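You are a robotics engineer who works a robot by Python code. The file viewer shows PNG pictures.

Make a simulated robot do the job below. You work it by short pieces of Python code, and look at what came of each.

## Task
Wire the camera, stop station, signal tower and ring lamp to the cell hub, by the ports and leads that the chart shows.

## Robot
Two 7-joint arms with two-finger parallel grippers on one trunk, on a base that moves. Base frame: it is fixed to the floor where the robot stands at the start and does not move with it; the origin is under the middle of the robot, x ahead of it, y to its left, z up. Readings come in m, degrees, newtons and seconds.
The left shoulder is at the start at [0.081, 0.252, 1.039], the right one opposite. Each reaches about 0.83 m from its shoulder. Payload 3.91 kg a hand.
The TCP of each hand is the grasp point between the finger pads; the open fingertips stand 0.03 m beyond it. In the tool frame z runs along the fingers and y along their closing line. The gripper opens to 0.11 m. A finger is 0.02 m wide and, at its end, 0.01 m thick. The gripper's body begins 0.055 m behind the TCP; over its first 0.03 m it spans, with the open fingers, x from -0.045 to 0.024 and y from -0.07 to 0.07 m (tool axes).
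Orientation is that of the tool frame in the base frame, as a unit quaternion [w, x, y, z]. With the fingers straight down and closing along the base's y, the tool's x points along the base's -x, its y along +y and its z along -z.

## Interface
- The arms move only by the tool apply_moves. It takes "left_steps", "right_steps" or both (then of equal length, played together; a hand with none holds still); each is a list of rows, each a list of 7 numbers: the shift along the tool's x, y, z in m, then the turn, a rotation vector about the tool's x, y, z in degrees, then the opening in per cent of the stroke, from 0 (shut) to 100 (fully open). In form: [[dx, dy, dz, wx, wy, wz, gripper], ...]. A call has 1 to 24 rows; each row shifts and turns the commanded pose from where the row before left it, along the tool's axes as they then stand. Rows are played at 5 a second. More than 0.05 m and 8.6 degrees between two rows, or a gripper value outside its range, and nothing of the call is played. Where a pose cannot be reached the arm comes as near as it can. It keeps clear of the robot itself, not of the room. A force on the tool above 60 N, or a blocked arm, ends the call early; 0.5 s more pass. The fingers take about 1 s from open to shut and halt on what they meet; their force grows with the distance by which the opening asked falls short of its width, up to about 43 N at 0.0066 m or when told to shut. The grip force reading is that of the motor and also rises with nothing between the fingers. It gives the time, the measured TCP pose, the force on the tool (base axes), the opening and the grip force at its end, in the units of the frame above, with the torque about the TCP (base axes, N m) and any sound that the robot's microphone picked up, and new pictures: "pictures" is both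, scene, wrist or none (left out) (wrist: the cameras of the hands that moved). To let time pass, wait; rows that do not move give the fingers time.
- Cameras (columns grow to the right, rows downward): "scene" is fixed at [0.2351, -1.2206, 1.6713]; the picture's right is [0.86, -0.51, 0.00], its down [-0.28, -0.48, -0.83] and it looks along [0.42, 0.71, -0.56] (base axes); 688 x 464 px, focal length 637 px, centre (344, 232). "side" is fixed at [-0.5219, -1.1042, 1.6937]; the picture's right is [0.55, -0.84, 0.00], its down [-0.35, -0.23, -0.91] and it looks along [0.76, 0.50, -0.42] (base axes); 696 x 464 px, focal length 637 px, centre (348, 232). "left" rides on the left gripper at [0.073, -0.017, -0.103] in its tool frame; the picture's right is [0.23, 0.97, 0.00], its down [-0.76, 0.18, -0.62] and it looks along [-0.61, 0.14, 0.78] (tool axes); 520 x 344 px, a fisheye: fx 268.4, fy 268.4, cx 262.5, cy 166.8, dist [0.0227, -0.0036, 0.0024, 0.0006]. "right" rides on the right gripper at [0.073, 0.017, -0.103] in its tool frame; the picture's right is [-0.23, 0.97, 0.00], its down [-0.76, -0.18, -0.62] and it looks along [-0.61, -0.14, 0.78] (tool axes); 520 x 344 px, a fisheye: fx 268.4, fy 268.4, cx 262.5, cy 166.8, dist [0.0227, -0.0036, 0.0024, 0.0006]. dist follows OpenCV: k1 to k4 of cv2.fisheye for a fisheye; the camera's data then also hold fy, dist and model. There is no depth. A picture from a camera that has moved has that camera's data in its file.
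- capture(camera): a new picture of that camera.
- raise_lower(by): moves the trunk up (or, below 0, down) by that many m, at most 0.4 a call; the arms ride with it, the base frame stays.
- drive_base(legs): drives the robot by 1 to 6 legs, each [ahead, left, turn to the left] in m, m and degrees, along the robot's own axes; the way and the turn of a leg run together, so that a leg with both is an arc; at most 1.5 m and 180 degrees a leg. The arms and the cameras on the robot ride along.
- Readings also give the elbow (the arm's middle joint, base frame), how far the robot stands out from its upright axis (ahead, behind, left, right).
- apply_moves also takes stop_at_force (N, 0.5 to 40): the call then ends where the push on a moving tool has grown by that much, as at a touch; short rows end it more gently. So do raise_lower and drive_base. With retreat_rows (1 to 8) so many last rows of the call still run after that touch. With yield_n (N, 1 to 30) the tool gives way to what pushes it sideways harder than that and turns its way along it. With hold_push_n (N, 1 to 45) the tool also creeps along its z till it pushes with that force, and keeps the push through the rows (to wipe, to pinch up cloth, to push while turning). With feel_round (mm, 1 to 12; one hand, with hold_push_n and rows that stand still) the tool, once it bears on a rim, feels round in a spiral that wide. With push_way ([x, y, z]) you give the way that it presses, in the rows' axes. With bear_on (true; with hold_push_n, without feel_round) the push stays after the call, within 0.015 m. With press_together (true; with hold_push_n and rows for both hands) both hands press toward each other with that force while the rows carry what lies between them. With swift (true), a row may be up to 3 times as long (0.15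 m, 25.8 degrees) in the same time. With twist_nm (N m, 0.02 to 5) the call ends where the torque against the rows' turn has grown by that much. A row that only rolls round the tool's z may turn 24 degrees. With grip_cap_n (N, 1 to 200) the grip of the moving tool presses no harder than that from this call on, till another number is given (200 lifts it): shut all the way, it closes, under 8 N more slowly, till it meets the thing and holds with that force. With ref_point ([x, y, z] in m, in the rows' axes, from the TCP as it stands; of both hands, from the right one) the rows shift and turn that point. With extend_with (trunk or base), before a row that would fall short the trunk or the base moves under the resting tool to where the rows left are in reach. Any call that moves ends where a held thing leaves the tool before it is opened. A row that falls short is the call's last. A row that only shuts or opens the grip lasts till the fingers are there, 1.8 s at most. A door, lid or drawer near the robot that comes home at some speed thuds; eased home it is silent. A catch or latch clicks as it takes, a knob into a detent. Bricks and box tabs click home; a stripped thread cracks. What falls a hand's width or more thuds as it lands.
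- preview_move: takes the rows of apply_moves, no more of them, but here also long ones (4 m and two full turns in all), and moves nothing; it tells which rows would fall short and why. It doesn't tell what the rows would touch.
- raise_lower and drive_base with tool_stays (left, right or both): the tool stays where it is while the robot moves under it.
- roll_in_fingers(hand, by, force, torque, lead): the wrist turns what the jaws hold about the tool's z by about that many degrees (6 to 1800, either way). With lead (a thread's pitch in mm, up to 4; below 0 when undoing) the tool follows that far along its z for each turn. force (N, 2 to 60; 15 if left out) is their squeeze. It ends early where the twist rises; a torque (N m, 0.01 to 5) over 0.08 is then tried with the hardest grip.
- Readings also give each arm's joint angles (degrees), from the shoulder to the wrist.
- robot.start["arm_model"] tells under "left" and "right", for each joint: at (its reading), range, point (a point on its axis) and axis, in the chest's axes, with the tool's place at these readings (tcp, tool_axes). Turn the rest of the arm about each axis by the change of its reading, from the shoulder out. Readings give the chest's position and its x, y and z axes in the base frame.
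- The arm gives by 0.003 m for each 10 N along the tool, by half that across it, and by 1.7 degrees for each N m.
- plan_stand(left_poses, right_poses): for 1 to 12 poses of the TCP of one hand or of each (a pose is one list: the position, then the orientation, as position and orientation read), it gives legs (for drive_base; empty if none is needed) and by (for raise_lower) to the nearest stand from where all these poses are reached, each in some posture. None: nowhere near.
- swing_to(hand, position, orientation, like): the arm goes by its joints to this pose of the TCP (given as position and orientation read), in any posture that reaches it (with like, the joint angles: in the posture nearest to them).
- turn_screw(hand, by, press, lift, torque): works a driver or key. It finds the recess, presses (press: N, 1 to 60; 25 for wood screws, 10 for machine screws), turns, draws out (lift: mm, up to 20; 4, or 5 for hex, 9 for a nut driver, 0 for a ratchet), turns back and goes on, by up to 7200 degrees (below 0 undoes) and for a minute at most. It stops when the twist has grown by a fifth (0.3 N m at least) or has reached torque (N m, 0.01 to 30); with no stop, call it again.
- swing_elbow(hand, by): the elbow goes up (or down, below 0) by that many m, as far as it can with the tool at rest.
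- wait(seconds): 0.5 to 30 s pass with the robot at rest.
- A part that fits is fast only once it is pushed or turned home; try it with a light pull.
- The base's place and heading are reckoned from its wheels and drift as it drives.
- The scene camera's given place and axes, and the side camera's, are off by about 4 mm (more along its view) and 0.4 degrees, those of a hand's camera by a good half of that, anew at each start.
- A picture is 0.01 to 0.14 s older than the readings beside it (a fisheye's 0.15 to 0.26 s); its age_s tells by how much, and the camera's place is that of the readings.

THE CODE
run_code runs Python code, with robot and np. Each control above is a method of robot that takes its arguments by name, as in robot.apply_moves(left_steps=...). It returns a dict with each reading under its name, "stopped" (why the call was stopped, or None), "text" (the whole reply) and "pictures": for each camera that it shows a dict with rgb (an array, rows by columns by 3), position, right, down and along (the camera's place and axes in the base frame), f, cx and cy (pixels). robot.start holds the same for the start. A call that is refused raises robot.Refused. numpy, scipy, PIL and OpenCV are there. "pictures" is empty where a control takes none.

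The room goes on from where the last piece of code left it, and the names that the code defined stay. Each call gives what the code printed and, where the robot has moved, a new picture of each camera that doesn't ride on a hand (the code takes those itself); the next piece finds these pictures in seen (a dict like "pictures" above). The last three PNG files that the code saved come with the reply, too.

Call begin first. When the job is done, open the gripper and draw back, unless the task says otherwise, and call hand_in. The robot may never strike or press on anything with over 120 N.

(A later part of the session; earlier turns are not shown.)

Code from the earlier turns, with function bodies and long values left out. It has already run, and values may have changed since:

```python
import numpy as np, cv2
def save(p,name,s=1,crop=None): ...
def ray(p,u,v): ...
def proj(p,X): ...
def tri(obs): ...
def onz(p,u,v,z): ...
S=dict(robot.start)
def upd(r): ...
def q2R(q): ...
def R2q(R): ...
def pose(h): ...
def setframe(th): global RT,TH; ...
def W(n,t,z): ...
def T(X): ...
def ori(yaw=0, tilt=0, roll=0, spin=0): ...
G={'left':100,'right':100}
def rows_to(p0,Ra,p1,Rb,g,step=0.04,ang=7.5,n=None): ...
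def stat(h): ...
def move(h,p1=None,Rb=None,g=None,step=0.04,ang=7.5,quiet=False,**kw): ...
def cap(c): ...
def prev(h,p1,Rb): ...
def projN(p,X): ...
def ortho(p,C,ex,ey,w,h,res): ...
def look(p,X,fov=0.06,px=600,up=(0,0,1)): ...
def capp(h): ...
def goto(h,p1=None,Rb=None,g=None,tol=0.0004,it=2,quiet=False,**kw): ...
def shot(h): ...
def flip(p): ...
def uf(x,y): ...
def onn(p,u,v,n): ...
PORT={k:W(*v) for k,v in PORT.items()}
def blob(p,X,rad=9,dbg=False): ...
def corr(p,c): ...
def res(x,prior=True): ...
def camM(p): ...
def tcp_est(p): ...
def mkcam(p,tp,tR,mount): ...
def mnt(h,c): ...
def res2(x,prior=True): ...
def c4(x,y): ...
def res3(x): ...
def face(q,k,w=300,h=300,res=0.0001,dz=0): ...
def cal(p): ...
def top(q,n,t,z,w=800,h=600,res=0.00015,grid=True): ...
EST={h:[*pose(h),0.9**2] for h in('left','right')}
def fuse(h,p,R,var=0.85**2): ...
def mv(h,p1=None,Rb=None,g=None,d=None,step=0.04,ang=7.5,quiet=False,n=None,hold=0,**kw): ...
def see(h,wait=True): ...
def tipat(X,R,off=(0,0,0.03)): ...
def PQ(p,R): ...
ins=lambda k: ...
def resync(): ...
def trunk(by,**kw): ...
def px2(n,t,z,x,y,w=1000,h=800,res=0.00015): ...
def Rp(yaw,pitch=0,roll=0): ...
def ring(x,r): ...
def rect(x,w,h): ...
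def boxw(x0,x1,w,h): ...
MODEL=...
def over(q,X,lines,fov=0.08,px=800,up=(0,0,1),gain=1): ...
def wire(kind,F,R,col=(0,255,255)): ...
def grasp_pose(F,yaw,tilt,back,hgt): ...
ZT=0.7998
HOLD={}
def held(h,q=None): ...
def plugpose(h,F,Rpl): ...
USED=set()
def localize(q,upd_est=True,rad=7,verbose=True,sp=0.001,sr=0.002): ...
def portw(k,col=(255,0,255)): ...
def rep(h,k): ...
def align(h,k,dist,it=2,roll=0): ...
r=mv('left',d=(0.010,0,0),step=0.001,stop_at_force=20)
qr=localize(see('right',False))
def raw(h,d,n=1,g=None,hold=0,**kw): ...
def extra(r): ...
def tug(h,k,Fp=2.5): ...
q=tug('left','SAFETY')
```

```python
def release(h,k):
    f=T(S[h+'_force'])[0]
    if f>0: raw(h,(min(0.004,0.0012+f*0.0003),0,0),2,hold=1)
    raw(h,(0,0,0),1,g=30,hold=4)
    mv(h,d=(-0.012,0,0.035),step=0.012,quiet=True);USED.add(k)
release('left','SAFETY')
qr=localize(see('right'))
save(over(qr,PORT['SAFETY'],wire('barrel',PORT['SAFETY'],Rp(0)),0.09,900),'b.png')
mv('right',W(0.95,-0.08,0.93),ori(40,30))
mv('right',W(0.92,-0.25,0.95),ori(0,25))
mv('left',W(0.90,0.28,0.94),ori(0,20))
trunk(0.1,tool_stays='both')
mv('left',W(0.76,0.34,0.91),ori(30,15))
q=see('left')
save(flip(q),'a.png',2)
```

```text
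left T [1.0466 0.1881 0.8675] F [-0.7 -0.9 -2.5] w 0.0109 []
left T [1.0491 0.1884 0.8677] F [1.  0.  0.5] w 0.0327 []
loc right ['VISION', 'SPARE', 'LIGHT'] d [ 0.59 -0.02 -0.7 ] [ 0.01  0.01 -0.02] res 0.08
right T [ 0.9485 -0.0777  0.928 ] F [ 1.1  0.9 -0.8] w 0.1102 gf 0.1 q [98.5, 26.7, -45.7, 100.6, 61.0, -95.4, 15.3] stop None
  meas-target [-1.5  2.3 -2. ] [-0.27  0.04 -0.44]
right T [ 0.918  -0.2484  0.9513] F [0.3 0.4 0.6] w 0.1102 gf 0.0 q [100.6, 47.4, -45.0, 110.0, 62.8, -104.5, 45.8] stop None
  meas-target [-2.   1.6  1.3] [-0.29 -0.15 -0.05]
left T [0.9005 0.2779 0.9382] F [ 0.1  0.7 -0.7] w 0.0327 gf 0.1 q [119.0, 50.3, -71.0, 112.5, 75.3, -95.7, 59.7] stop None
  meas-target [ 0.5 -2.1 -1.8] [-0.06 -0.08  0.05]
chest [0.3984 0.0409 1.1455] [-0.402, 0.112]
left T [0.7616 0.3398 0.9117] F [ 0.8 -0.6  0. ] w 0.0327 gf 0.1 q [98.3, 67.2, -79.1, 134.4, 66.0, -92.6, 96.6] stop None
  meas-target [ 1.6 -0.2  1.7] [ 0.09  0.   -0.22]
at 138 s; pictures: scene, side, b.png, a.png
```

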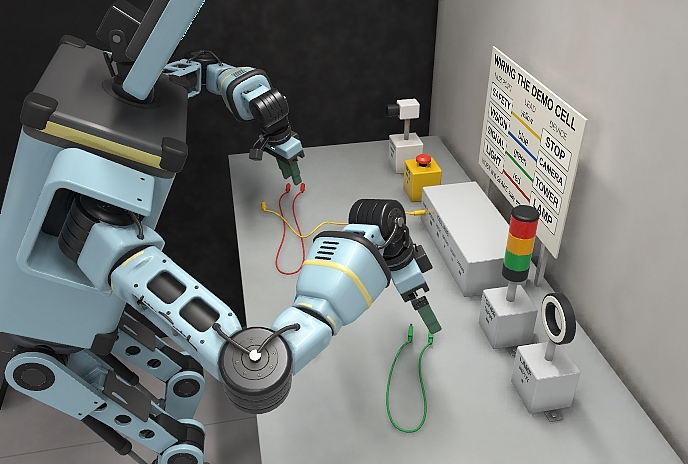

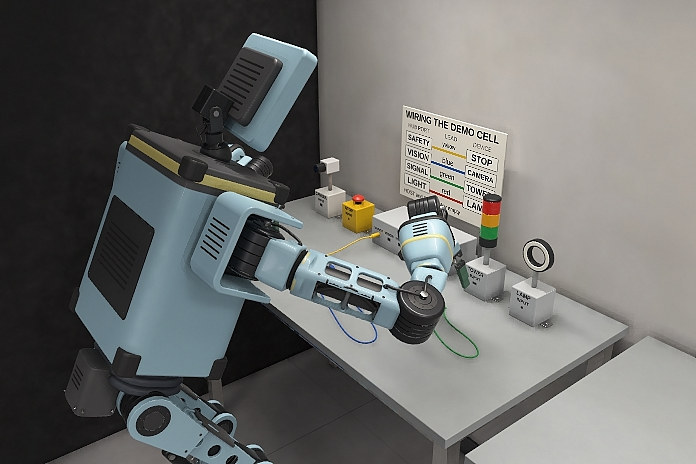

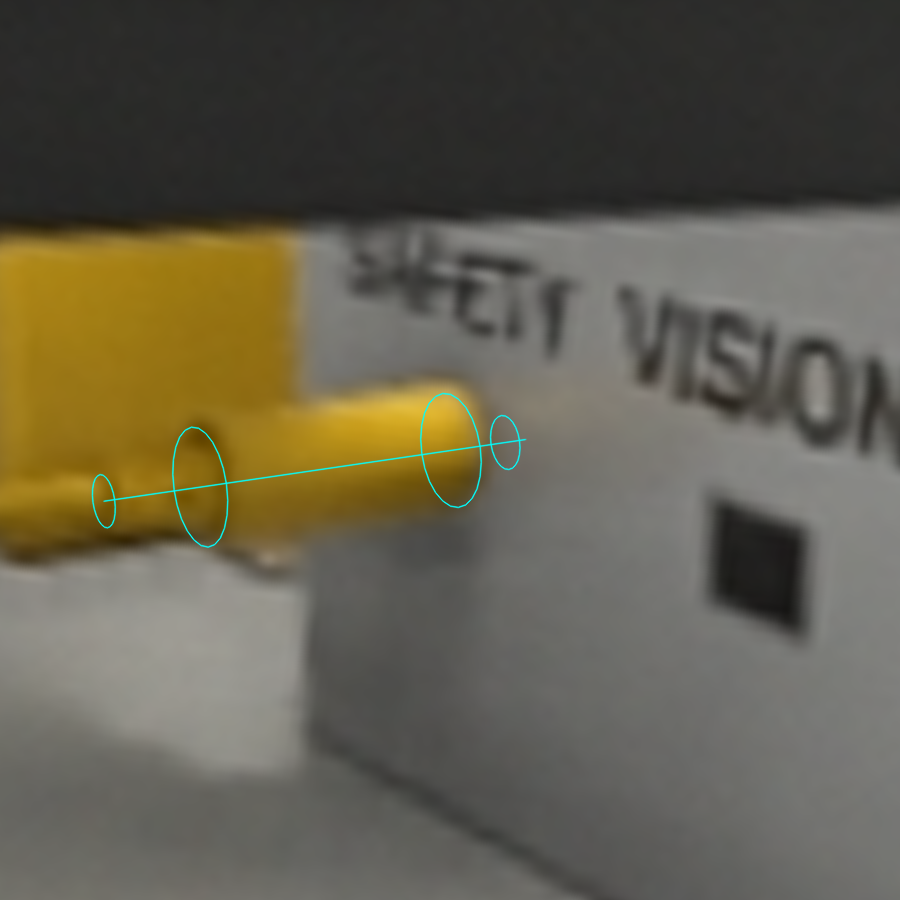

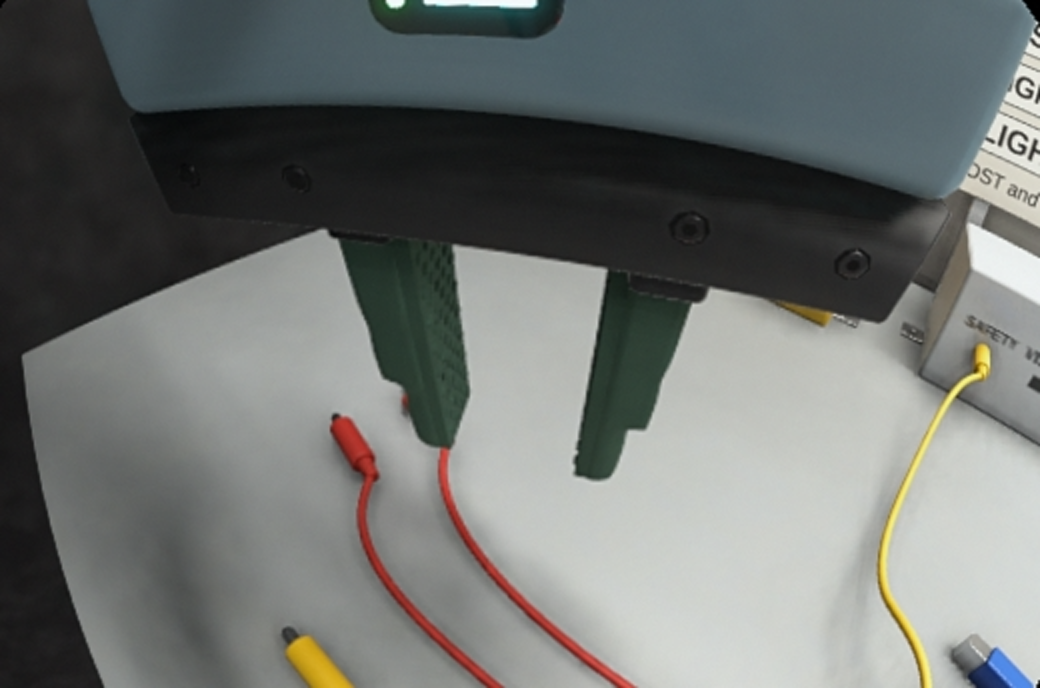

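```python
R=ori(60,15)
mv('left',tipat(W(0.70,0.335,ZT+0.04),R),R,g=70)
q=see('left')
save(flip(q),'a.png',2);save(top(q,0.70,0.34,ZT+0.006,1000,800,0.00015),'b.png')
```

```text
left T [0.6952 0.3305 0.8702] F [ 0.2 -0.3 -0.4] w 0.0772 gf 0.2 q [91.2, 65.1, -83.0, 142.1, 60.4, -99.5, 136.4] stop None
  meas-target [-0.9  2.2  1.4] [ 0.05 -0.31 -0.16]
at 140 s; pictures: scene, side, a.png, b.png
```

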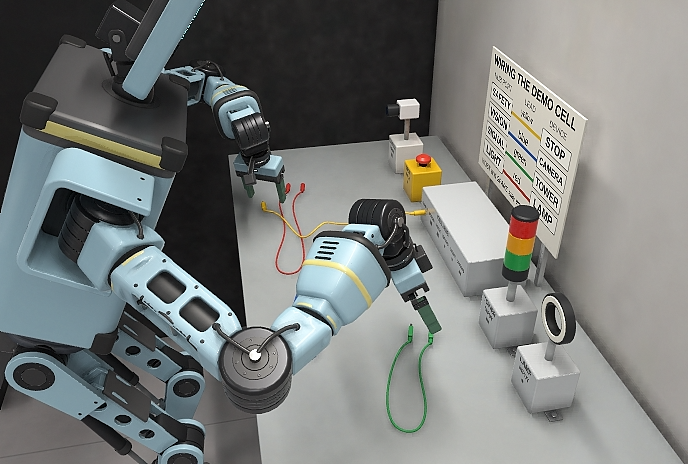

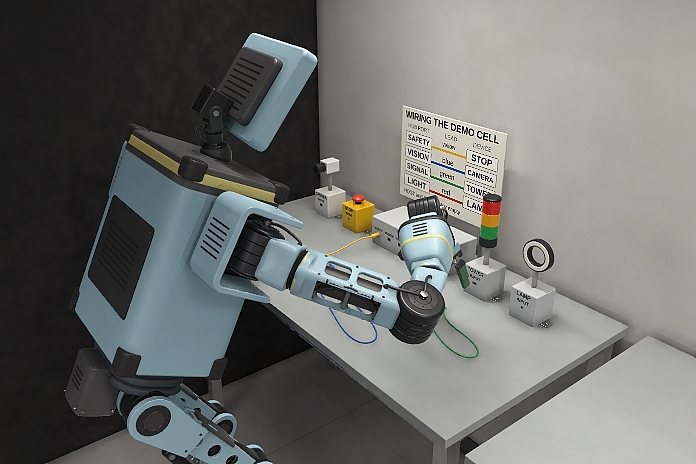

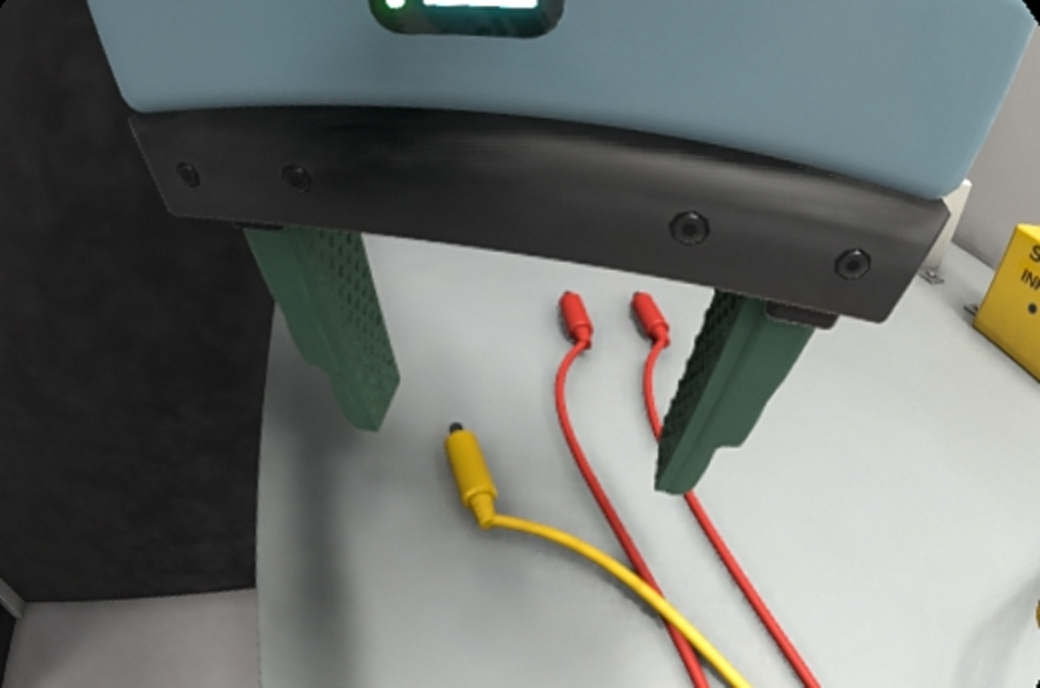

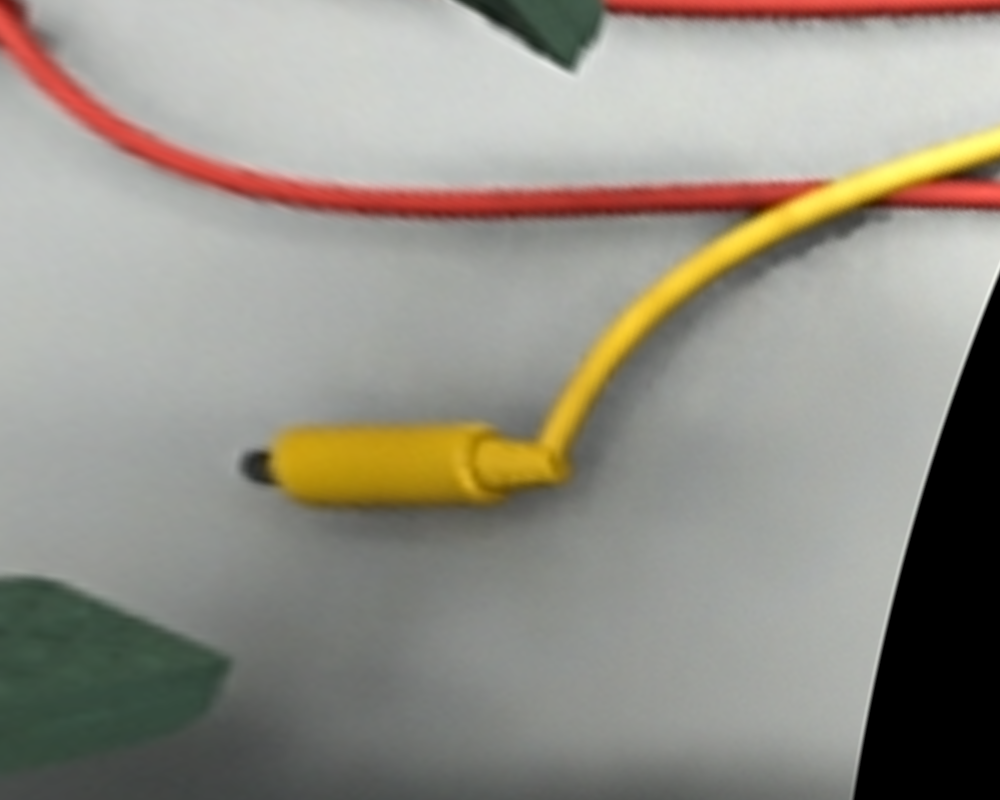

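```python
MODEL['barrel']=[ring(0,.006),ring(-.028,.006),ring(0.0065,.00275),ring(-.038,0.0025),[np.array([.009,0,0]),np.array([-.038,0,0])]]
F=px2(0.70,0.34,ZT+.006,303,467);yaw=90.5
pg,R=grasp_pose(F,87,23,0.015,0.006)
prev('left',pg,R)
def descend(h,F,yaw,tilt,back,g=27):
    pg,R=grasp_pose(F,yaw,tilt,back,0.022)
    mv(h,pg,R,g=g,quiet=True)
    q=see(h)
    pg,R=grasp_pose(F,yaw,tilt,back,0.007)
    mv(h,pg,R,step=0.005,quiet=True,stop_at_force=3)
    r=mv(h,d=(0,0,-0.012),step=0.002,stop_at_force=2.5,quiet=True)
    q=see(h);print('low corner z',(q['tp']+q['tR']@[0.0095,0,0.03])[2]);stat(h)
    return q
q=descend('left',F,87,23,0.015)
save(over(q,F,wire('barrel',F,Rp(yaw))),'a.png')
```

```text
every row is in reach
  >> ["stopped in row 6 (left hand): the force on the tool changed by as much as was asked; the commanded pose now lies on the row's line, as far along as the tool got"]
low corner z 0.7996015862782955
left T [0.6884 0.3424 0.8316] F [-0.3  0.5  0.4] w 0.03 gf 0.1 q [85.6, 59.1, -85.4, 135.6, 57.0, -108.1, 163.7] stop None
at 145 s; pictures: scene, side, a.png
```

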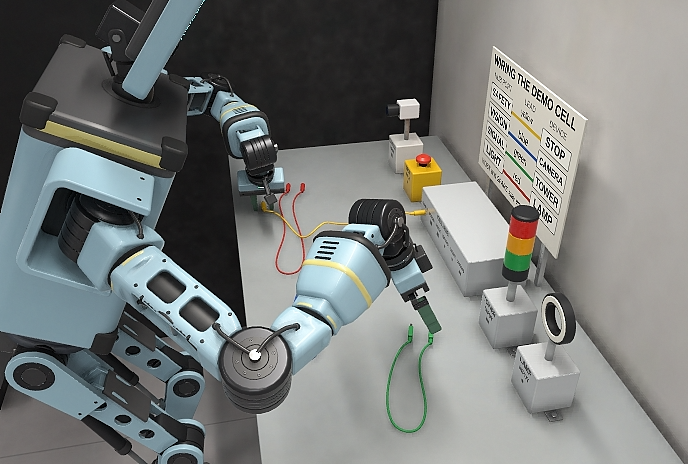

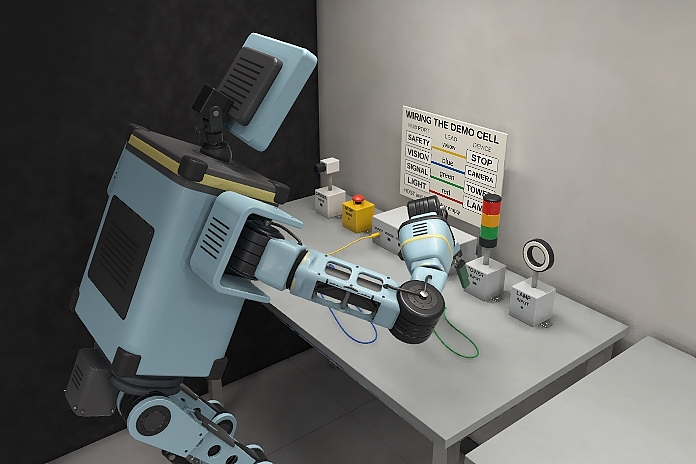

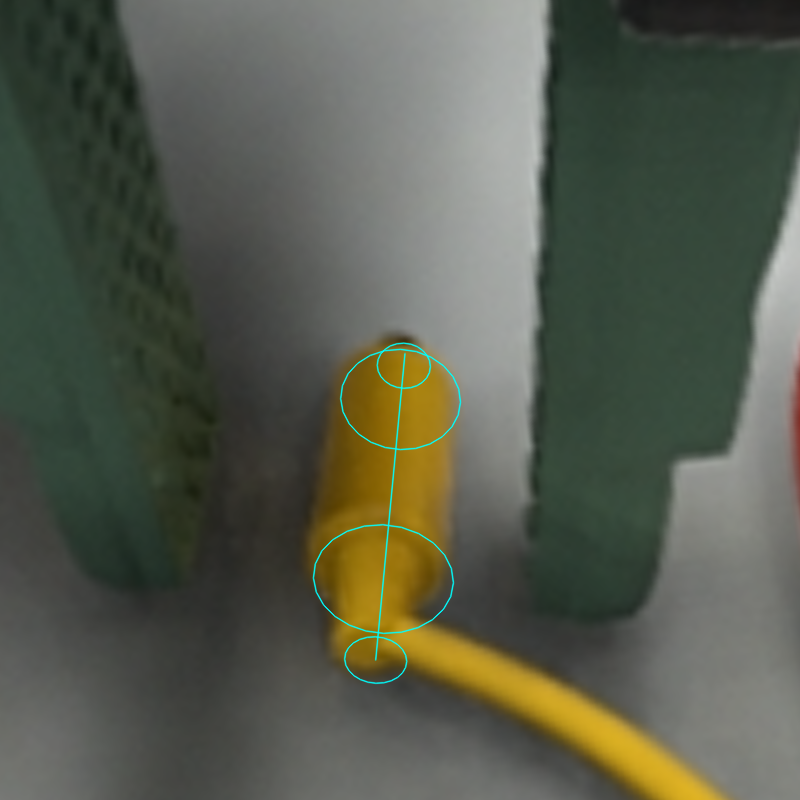

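```python
def grip(h,F,yaw,kind='barrel',adv=0.0,lat=0.0,lift=0.04):
    Rq=Rp(yaw)
    mv(h,EST[h][0]+Rq[:,0]*adv+Rq[:,1]*lat+[0,0,0.0004],quiet=True)
    mv(h,g=0,hold=5,quiet=True)
    q0=see(h)
    f=q0['tR'].T@(F-q0['tp']);f[1]=0
    Rr=q0['tR'].T@Rq;a=np.arctan2(Rr[2,0],-Rr[0,0])
    Rr=np.array([[-np.cos(a),0,-np.sin(a)],[0,1,0],[np.sin(a),0,-np.cos(a)]])
    HOLD[h]=(f,Rr);print(f,np.degrees(a))
    mv(h,d=(0,0,lift),step=0.015)
    q=see(h)
    save(np.hstack([over(x,held(h,x)[0],wire(kind,*held(h,x)),0.06,700,gain=1.4) for x in(q0,q)]),'a.png')
    return q
F=F+Rp(yaw)[:,0]*0.002
q=grip('left',F,87,adv=0.002,lift=0.025)
```

```text
[-0.015   0.      0.0341] 22.96170255516757
left T [0.6877 0.3426 0.8559] F [ 0.5 -0.5 -0.3] w 0.0108 gf 42.7 q [87.6, 59.8, -82.7, 137.8, 61.1, -110.8, 163.9] stop None
  meas-target [-0.2 -1.9 -0.4] [0.07 0.04 0.1 ]
at 149 s; pictures: scene, side, a.png
```

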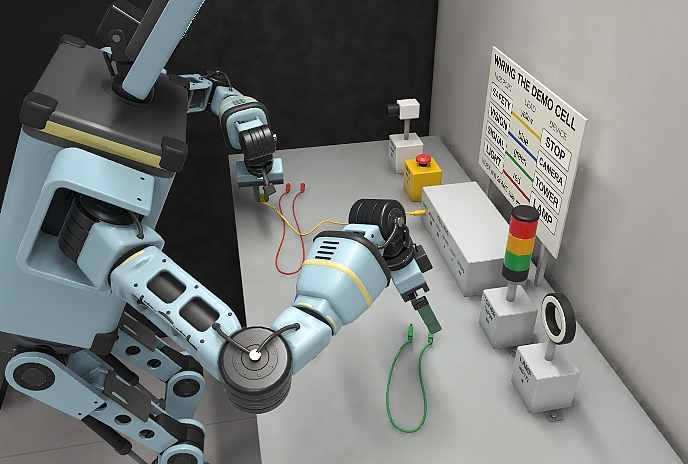

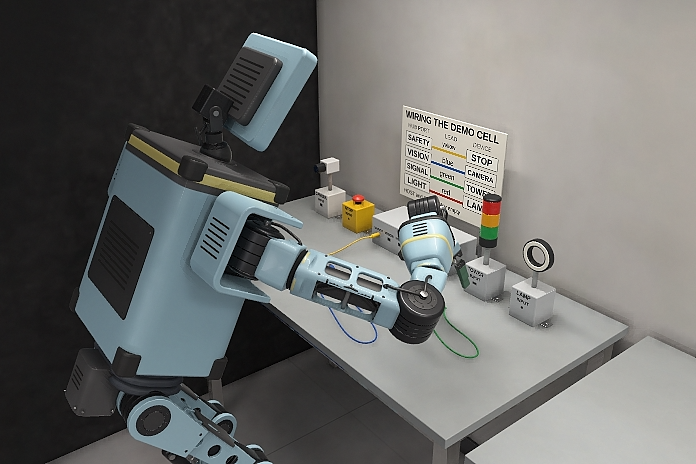

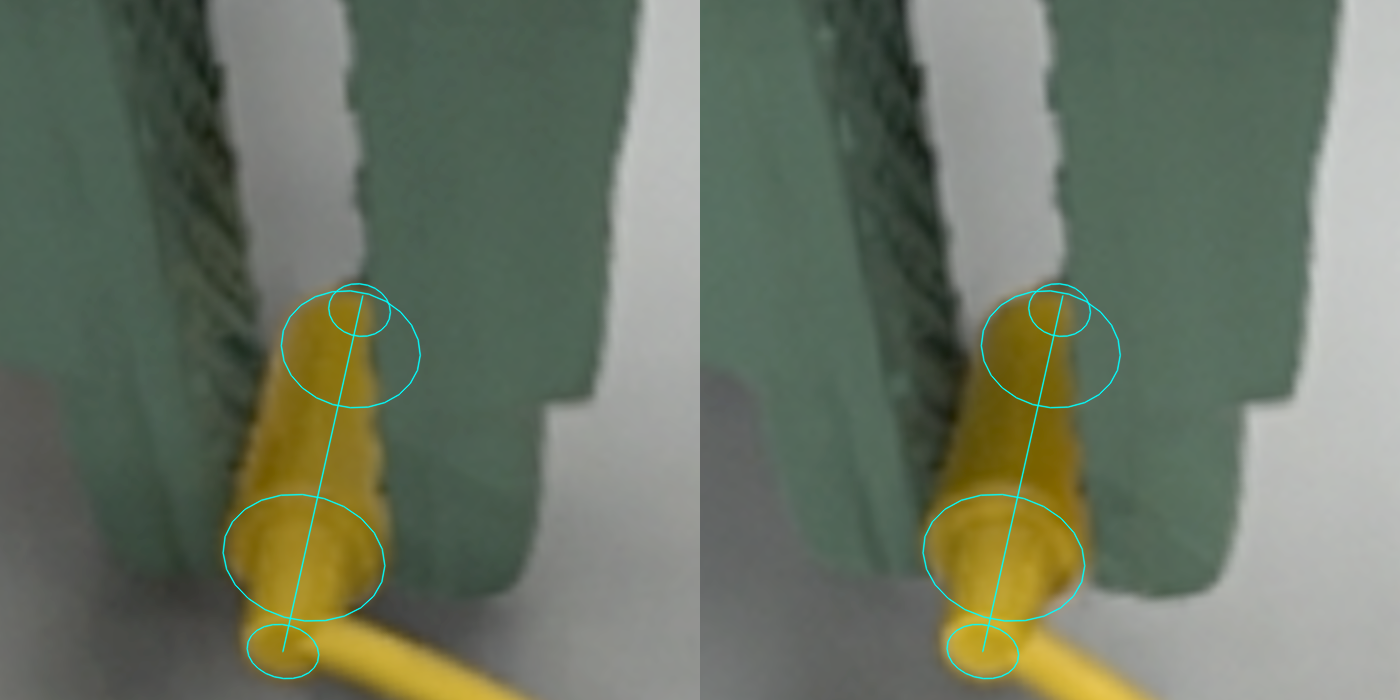

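```python
def hadj(h,ax=0,up=0,lat=0):
    f,Rr=HOLD[h];HOLD[h]=(f+Rr@np.array([ax,lat,up]),Rr)
hadj('left',0.0005,0.0003)
mv('left',W(0.77,0.34,0.91),ori(55,23),step=0.02)
mv('left',W(0.89,0.35,0.92),ori(10,23),step=0.02)
trunk(-0.1,tool_stays='both')
mv('left',*plugpose('left',PORT['STOP']+W(-0.025,0,0),Rp(0)),step=0.02)
q=localize(see('left'));rep('left','STOP')
q=align('left','STOP',0.014,3)
save(flip(q),'a.png',2)
```

```text
left T [0.7697 0.3433 0.909 ] F [-0.   1.  -0.5] w 0.0108 gf 42.4 q [99.2, 60.5, -81.3, 132.4, 60.6, -104.5, 124.4] stop None
  meas-target [-0.3  3.3 -1. ] [ 0.    0.19 -0.07]
left T [0.8911 0.3518 0.9227] F [ 0.5  0.2 -1.2] w 0.0108 gf 43.1 q [102.6, 60.0, -80.4, 112.6, 62.0, -80.2, 64.6] stop None
  meas-target [1.1 1.8 2.7] [ 0.05 -0.03  0.12]
chest [0.4162 0.0408 1.0521] [-0.303, 0.211]
left T [1.0206 0.3445 0.8648] F [0.  0.2 0.1] w 0.0108 gf 43.1 q [114.5, 46.2, -75.8, 84.6, 69.1, -78.9, 38.4] stop None
  meas-target [ 0.3  2.  -1.5] [-0.05  0.15 -0.29]
loc left ['CAM'] d [ 0.1  -0.11 -0.04] [-0. -0. -0.] res 0.0
plug-port mm [-24.78   1.36  -1.38] ypr [-0.16  0.11 -0.08]
loc left ['CAM'] d [ 0.65 -0.56  0.  ] [-0.   -0.   -0.03] res 0.02
plug-port mm [-13.24  -0.68  -0.  ] ypr [-0.07  0.02 -0.02]
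loc left ['CAM'] d [0.16 0.09 0.46] [ 0.02 -0.01 -0.01] res 0.01
plug-port mm [-14.01   0.02   0.7 ] ypr [-0.04  0.01 -0.  ]
loc left ['CAM'] d [-0.04 -0.09 -0.26] [-0.01  0.    0.  ] res 0.01
plug-port mm [-14.    -0.21  -0.21] ypr [-0.04  0.02 -0.03]
at 160 s; pictures: scene, side, a.png
```

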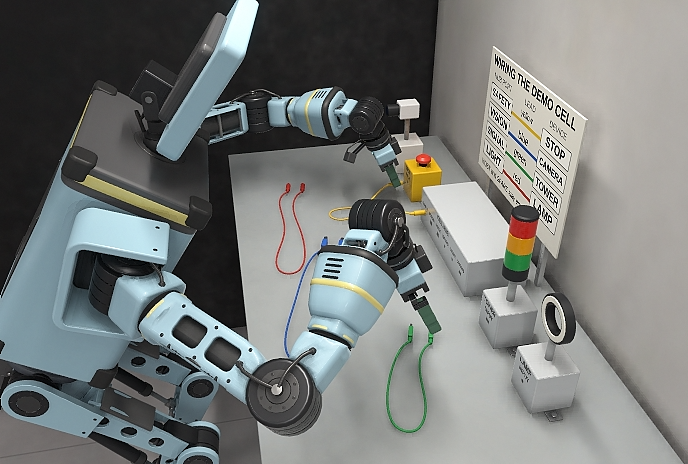

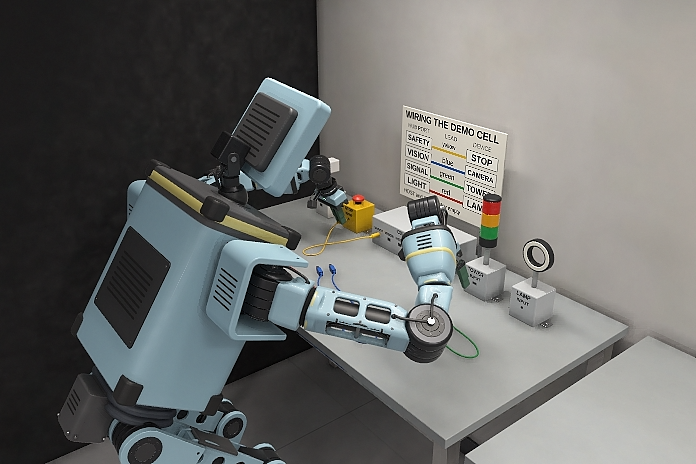

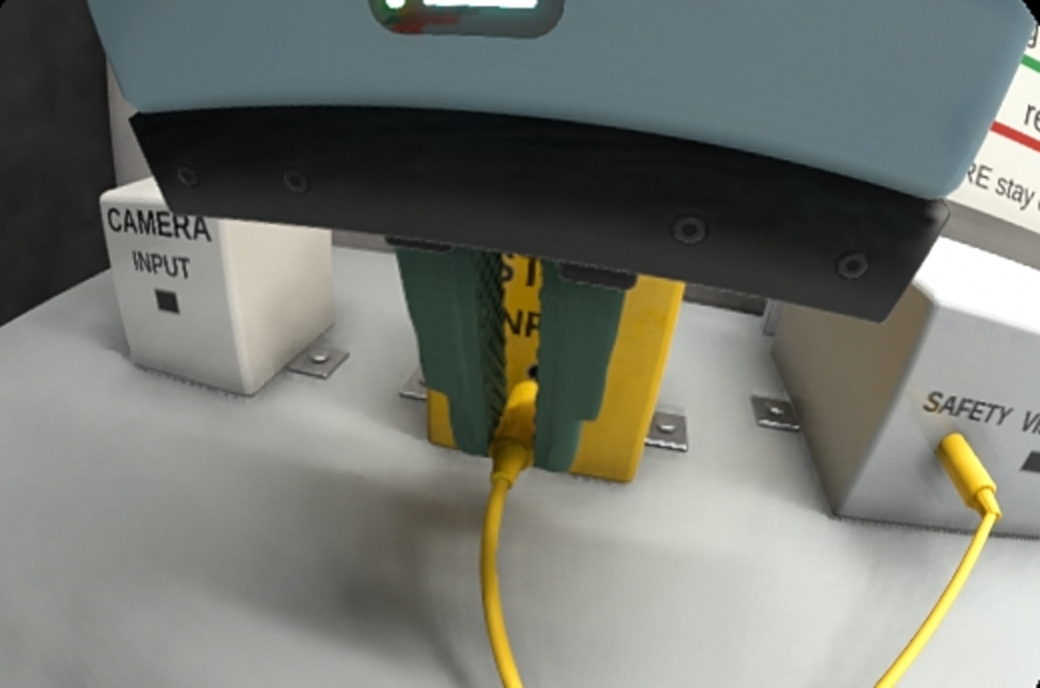

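```python
im1=over(q,held('left')[0],wire('barrel',*held('left'))+portw('STOP'),0.05,600)
r=mv('left',d=(0.015,0,0),step=0.001,stop_at_force=8)
q=localize(see('left'));rep('left','STOP');stat('left')
save(np.hstack([im1,over(q,held('left')[0],wire('barrel',*held('left'))+portw('STOP'),0.05,600)]),'a.png')
```

```text
>> ["stopped in row 15 (left hand): the force on the tool changed by as much as was asked; the commanded pose now lies on the row's line, as far along as the tool got"]
left T [1.0397 0.3425 0.8667] F [-0.2  0.5  2.7] w 0.0105 gf 42.9 q [114.8, 43.0, -75.3, 78.9, 68.7, -78.5, 36.1] stop stopped in row 15 (left hand): the force on the tool changed by as much as was asked; the commanded pose now lies on the row's line, as far along as the tool got
  meas-target [-6.6  0.2  0.6] [-0.07 -0.08  0.36]
loc left ['CAM'] d [ 0.41 -0.25  0.14] [ 0.   -0.   -0.02] res 0.01
plug-port mm [-5.04 -0.05  0.13] ypr [ 0.28 -0.09 -0.14]
left T [1.0397 0.3425 0.8667] F [-0.1  1.1  2. ] w 0.0105 gf 43.2 q [114.8, 43.0, -75.3, 78.9, 68.6, -78.4, 36.2] stop None
at 164 s; pictures: scene, side, a.png
```

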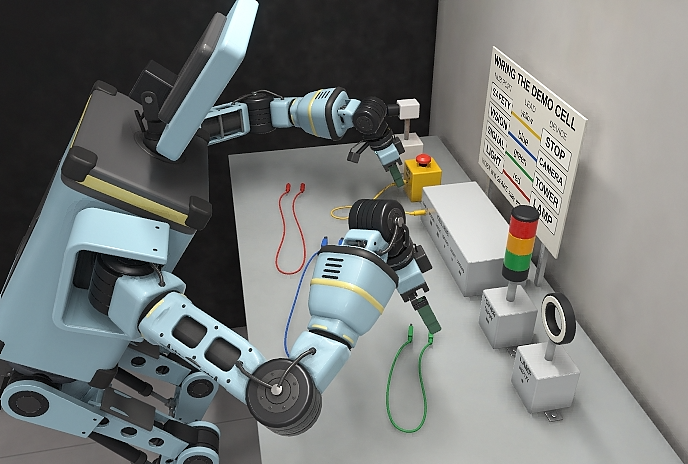

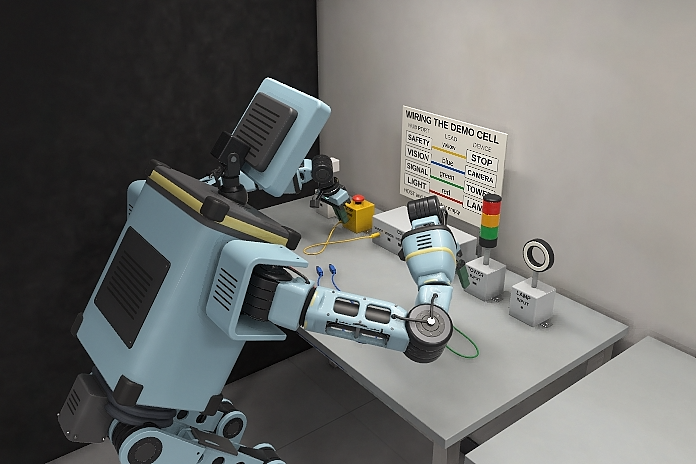

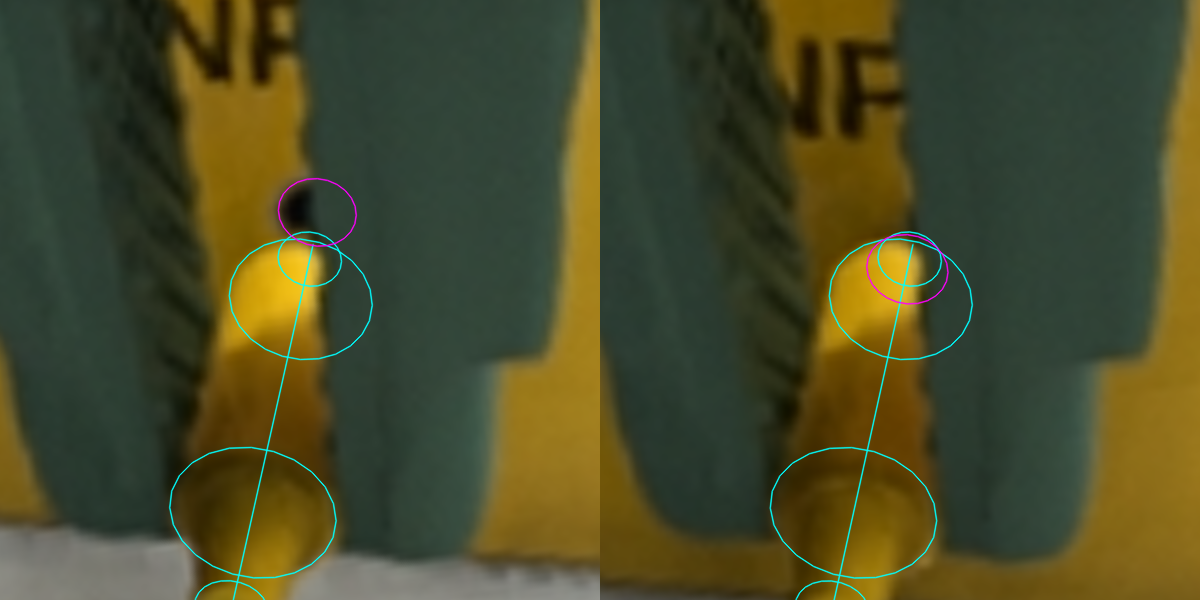

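```python
r=mv('left',d=(0.012,0,0),step=0.001,stop_at_force=20)
q=localize(see('left'));rep('left','STOP');stat('left')
save(over(q,held('left')[0],wire('barrel',*held('left'))+portw('STOP'),0.06,700,gain=1.4),'a.png')
```

```text
>> ['heard: snap']
left T [1.0455 0.3426 0.8674] F [-19.   -0.7   4.5] w 0.0105 gf 43.1 q [115.1, 41.3, -75.1, 75.4, 69.5, -79.1, 34.1] stop None
  meas-target [-6.8  0.2  1. ] [ 0.31  1.14 -0.19]
loc left ['CAM'] d [ 0.7  -0.31  0.42] [ 0.01 -0.01 -0.03] res 0.01
plug-port mm [-0.44 -0.12  0.5 ] ypr [ 0.11  1.08 -0.15]
left T [1.0456 0.3426 0.8674] F [-18.2  -0.9   4.6] w 0.0105 gf 42.9 q [115.2, 41.2, -75.1, 75.4, 69.5, -79.2, 34.0] stop None
at 168 s; pictures: scene, side, a.png
```

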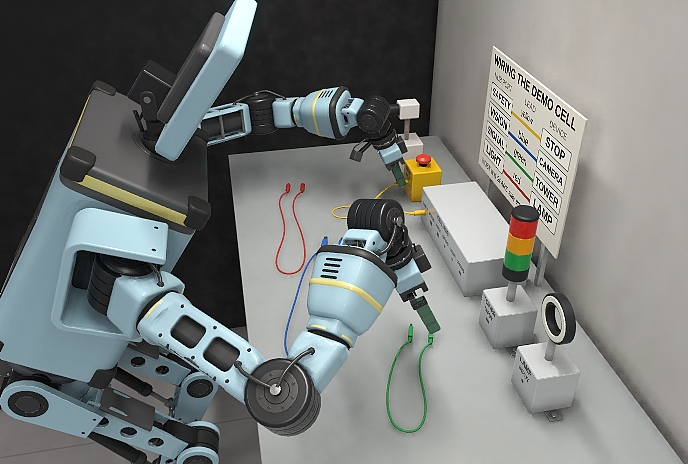

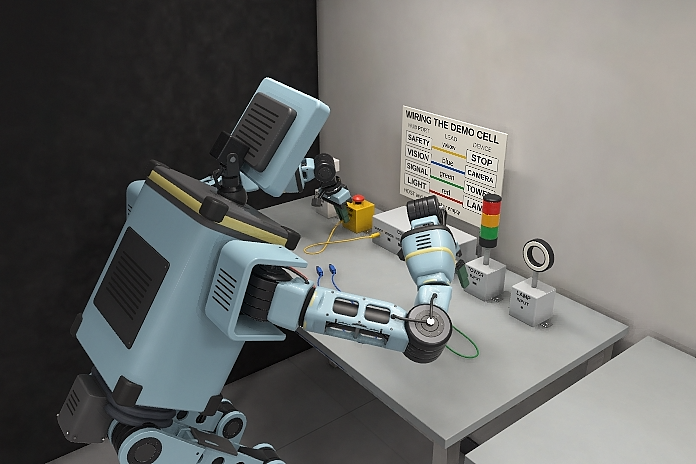

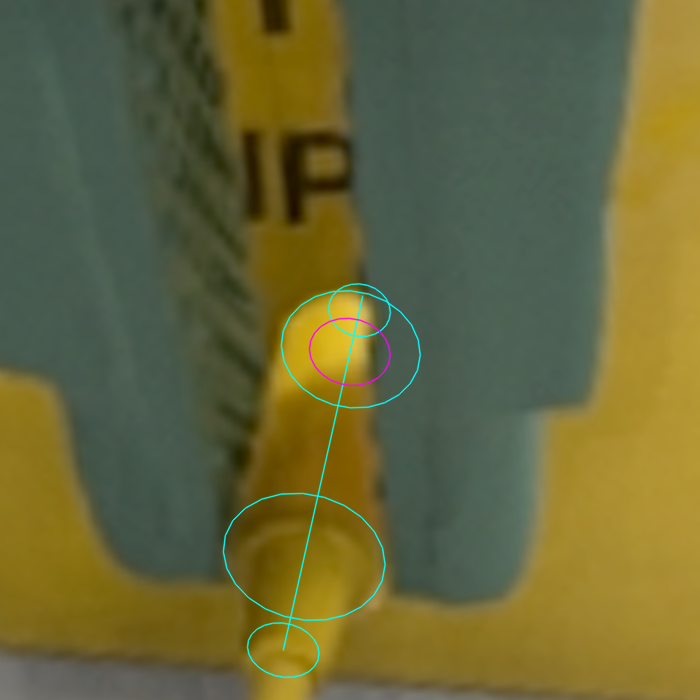

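```python
q=tug('left','STOP',1.5)
release('left','STOP')
mv('left',W(0.99,0.39,0.875),ori(-40,30),g=80)
q=localize(see('left'))
save(flip(q),'a.png',2)
save(over(q,PORT['STOP']+W(-0.01,0,0),wire('barrel',PORT['STOP'],Rp(0)),0.08,800),'b.png')
```

```text
left T [1.0455 0.3425 0.8673] F [-12.4   0.3   4.6] w 0.0105 []
left T [1.0452 0.3426 0.867 ] F [-6.2 -0.8  3.7] w 0.0105 []
left T [1.0453 0.3432 0.8676] F [-0.2  1.3  4.2] w 0.0105 []
left T [1.0452 0.3432 0.8674] F [3.  0.7 3. ] w 0.0105 []
loc left ['CAM'] d [ 0.18 -0.27 -0.25] [-0.01  0.   -0.01] res 0.01
plug-port mm [ 0.09  0.67 -0.1 ] ypr [ 0.22 -0.34 -0.17]
left T [1.0453 0.3432 0.8676] F [-2.5  0.8  4.3] w 0.0105 []
left T [1.0467 0.3427 0.8672] F [ 0.5 -0.7  0. ] w 0.0334 []
left T [0.9913 0.3882 0.8739] F [ 0.5 -0.   0. ] w 0.0879 gf 0.0 q [107.8, 58.6, -67.7, 86.7, 88.4, -69.2, -14.3] stop None
  meas-target [ 1.3 -1.8 -1.1] [ 0.08 -0.04 -0.16]
loc left ['CAM'] d [-0.23 -0.1  -0.57] [-0.01  0.01  0.  ] res 0.01
at 177 s; pictures: scene, side, a.png, b.png
```

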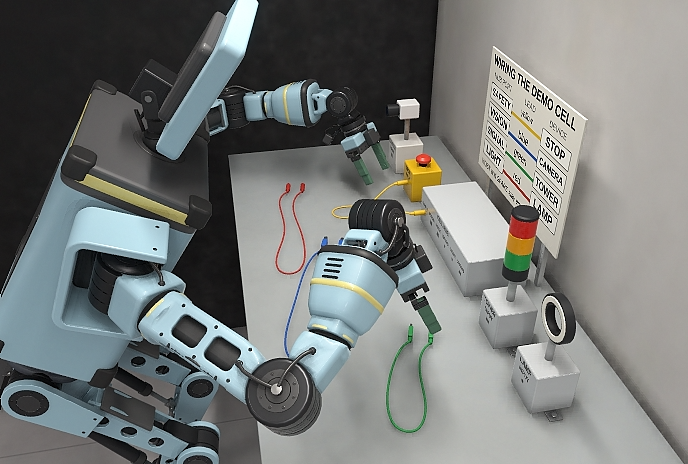

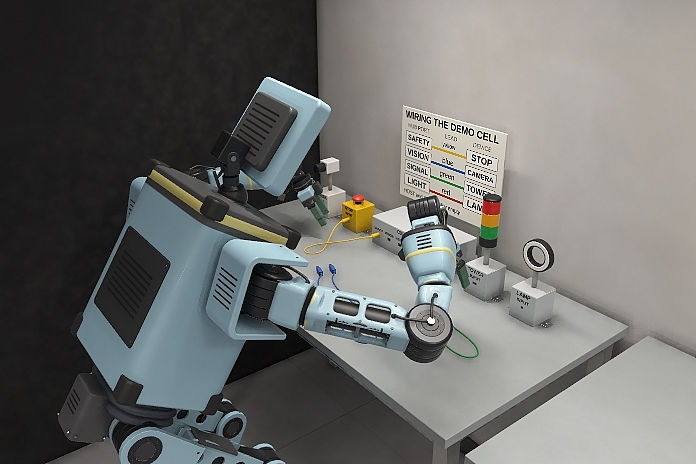

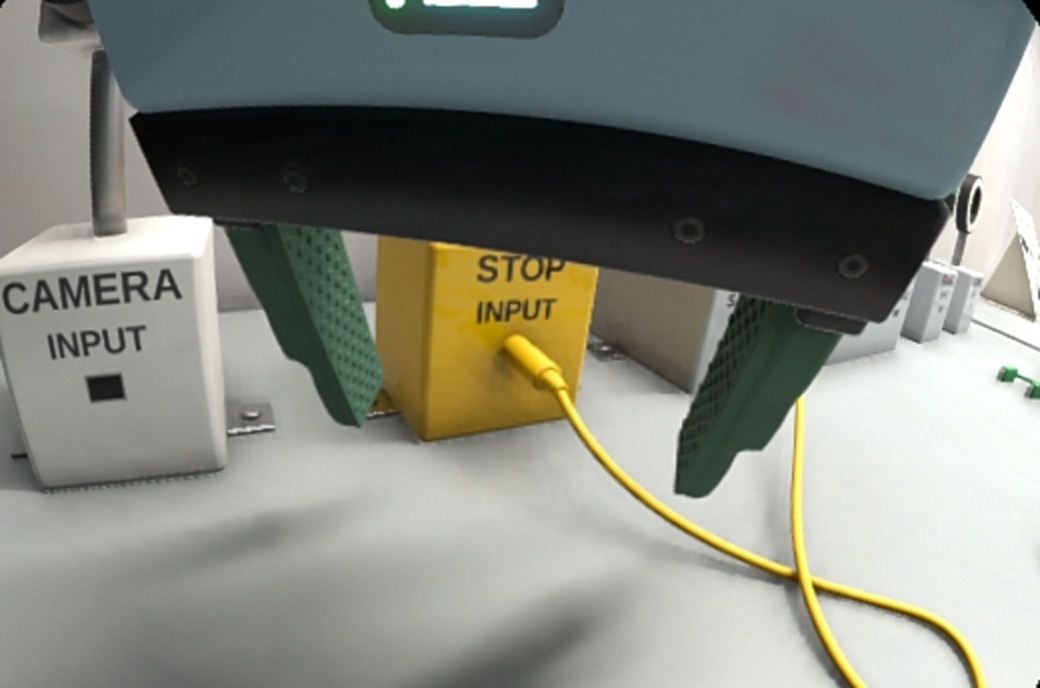

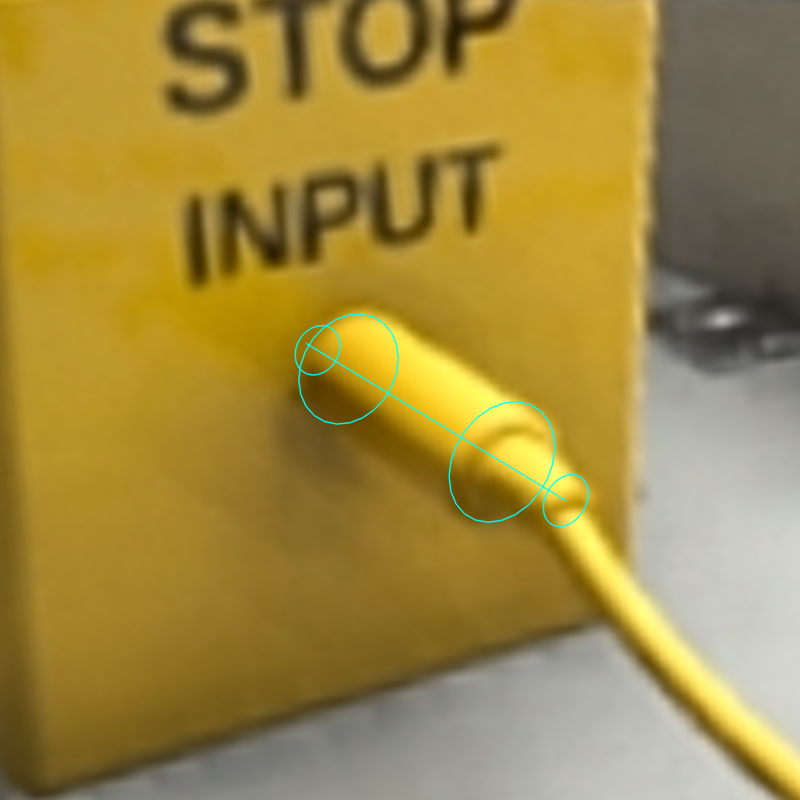

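```python
mv('left',W(0.92,0.42,0.95),ori(-10,25))
r=upd(robot.swing_elbow(hand='right',by=0.08));resync();print(T(S['right_elbow']))
R=ori(0,20)
mv('right',tipat(W(0.975,-0.205,ZT+0.03),R),R,g=100)
g1=see('right')
R=ori(80,10)
mv('right',tipat(W(0.95,-0.17,ZT+0.05),R),R)
mv('right',tipat(W(0.95,-0.17,ZT+0.03),R),R)
g2=see('right')
save(np.hstack([look(g1,W(0.945,-0.20,0.808),0.08,800),look(g2,W(0.945,-0.20,0.808),0.08,800)]),'a.png')
save(np.hstack([top(g1,0.945,-0.20,ZT+0.016,800,800,0.0001),top(g2,0.945,-0.20,ZT+0.016,800,800,0.0001)]),'b.png')
```

```text
left T [0.9192 0.4213 0.9512] F [1.5 0.4 0.4] w 0.0879 gf 0.1 q [115.0, 68.2, -65.1, 105.5, 80.2, -84.8, 26.4] stop None
  meas-target [-0.8  1.3  1.2] [-0.14 -0.14  0.04]
[ 0.6368 -0.4749  1.054 ]
right T [ 0.9659 -0.2037  0.8588] F [-0.3  0.5  0.7] w 0.1102 gf 0.0 q [117.9, 44.0, -82.5, 96.6, 70.7, -81.6, 52.1] stop None
  meas-target [1.1 1.3 0.8] [0.07 0.01 0.07]
right T [ 0.9494 -0.1754  0.8767] F [0.1 0.8 0.4] w 0.1102 gf 0.2 q [120.3, 39.0, -80.4, 84.6, 92.7, -88.9, -35.2] stop None
  meas-target [ 0.3 -0.3 -2.6] [ 0.29 -0.08 -0.03]
right T [ 0.9478 -0.1757  0.8585] F [-0.2 -0.5 -0.1] w 0.1102 gf 0.1 q [118.7, 39.2, -81.9, 85.0, 91.8, -86.3, -35.2] stop None
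  meas-target [-1.3 -0.5 -0.8] [ 0.23  0.02 -0.08]
at 186 s; pictures: scene, side, a.png, b.png
```

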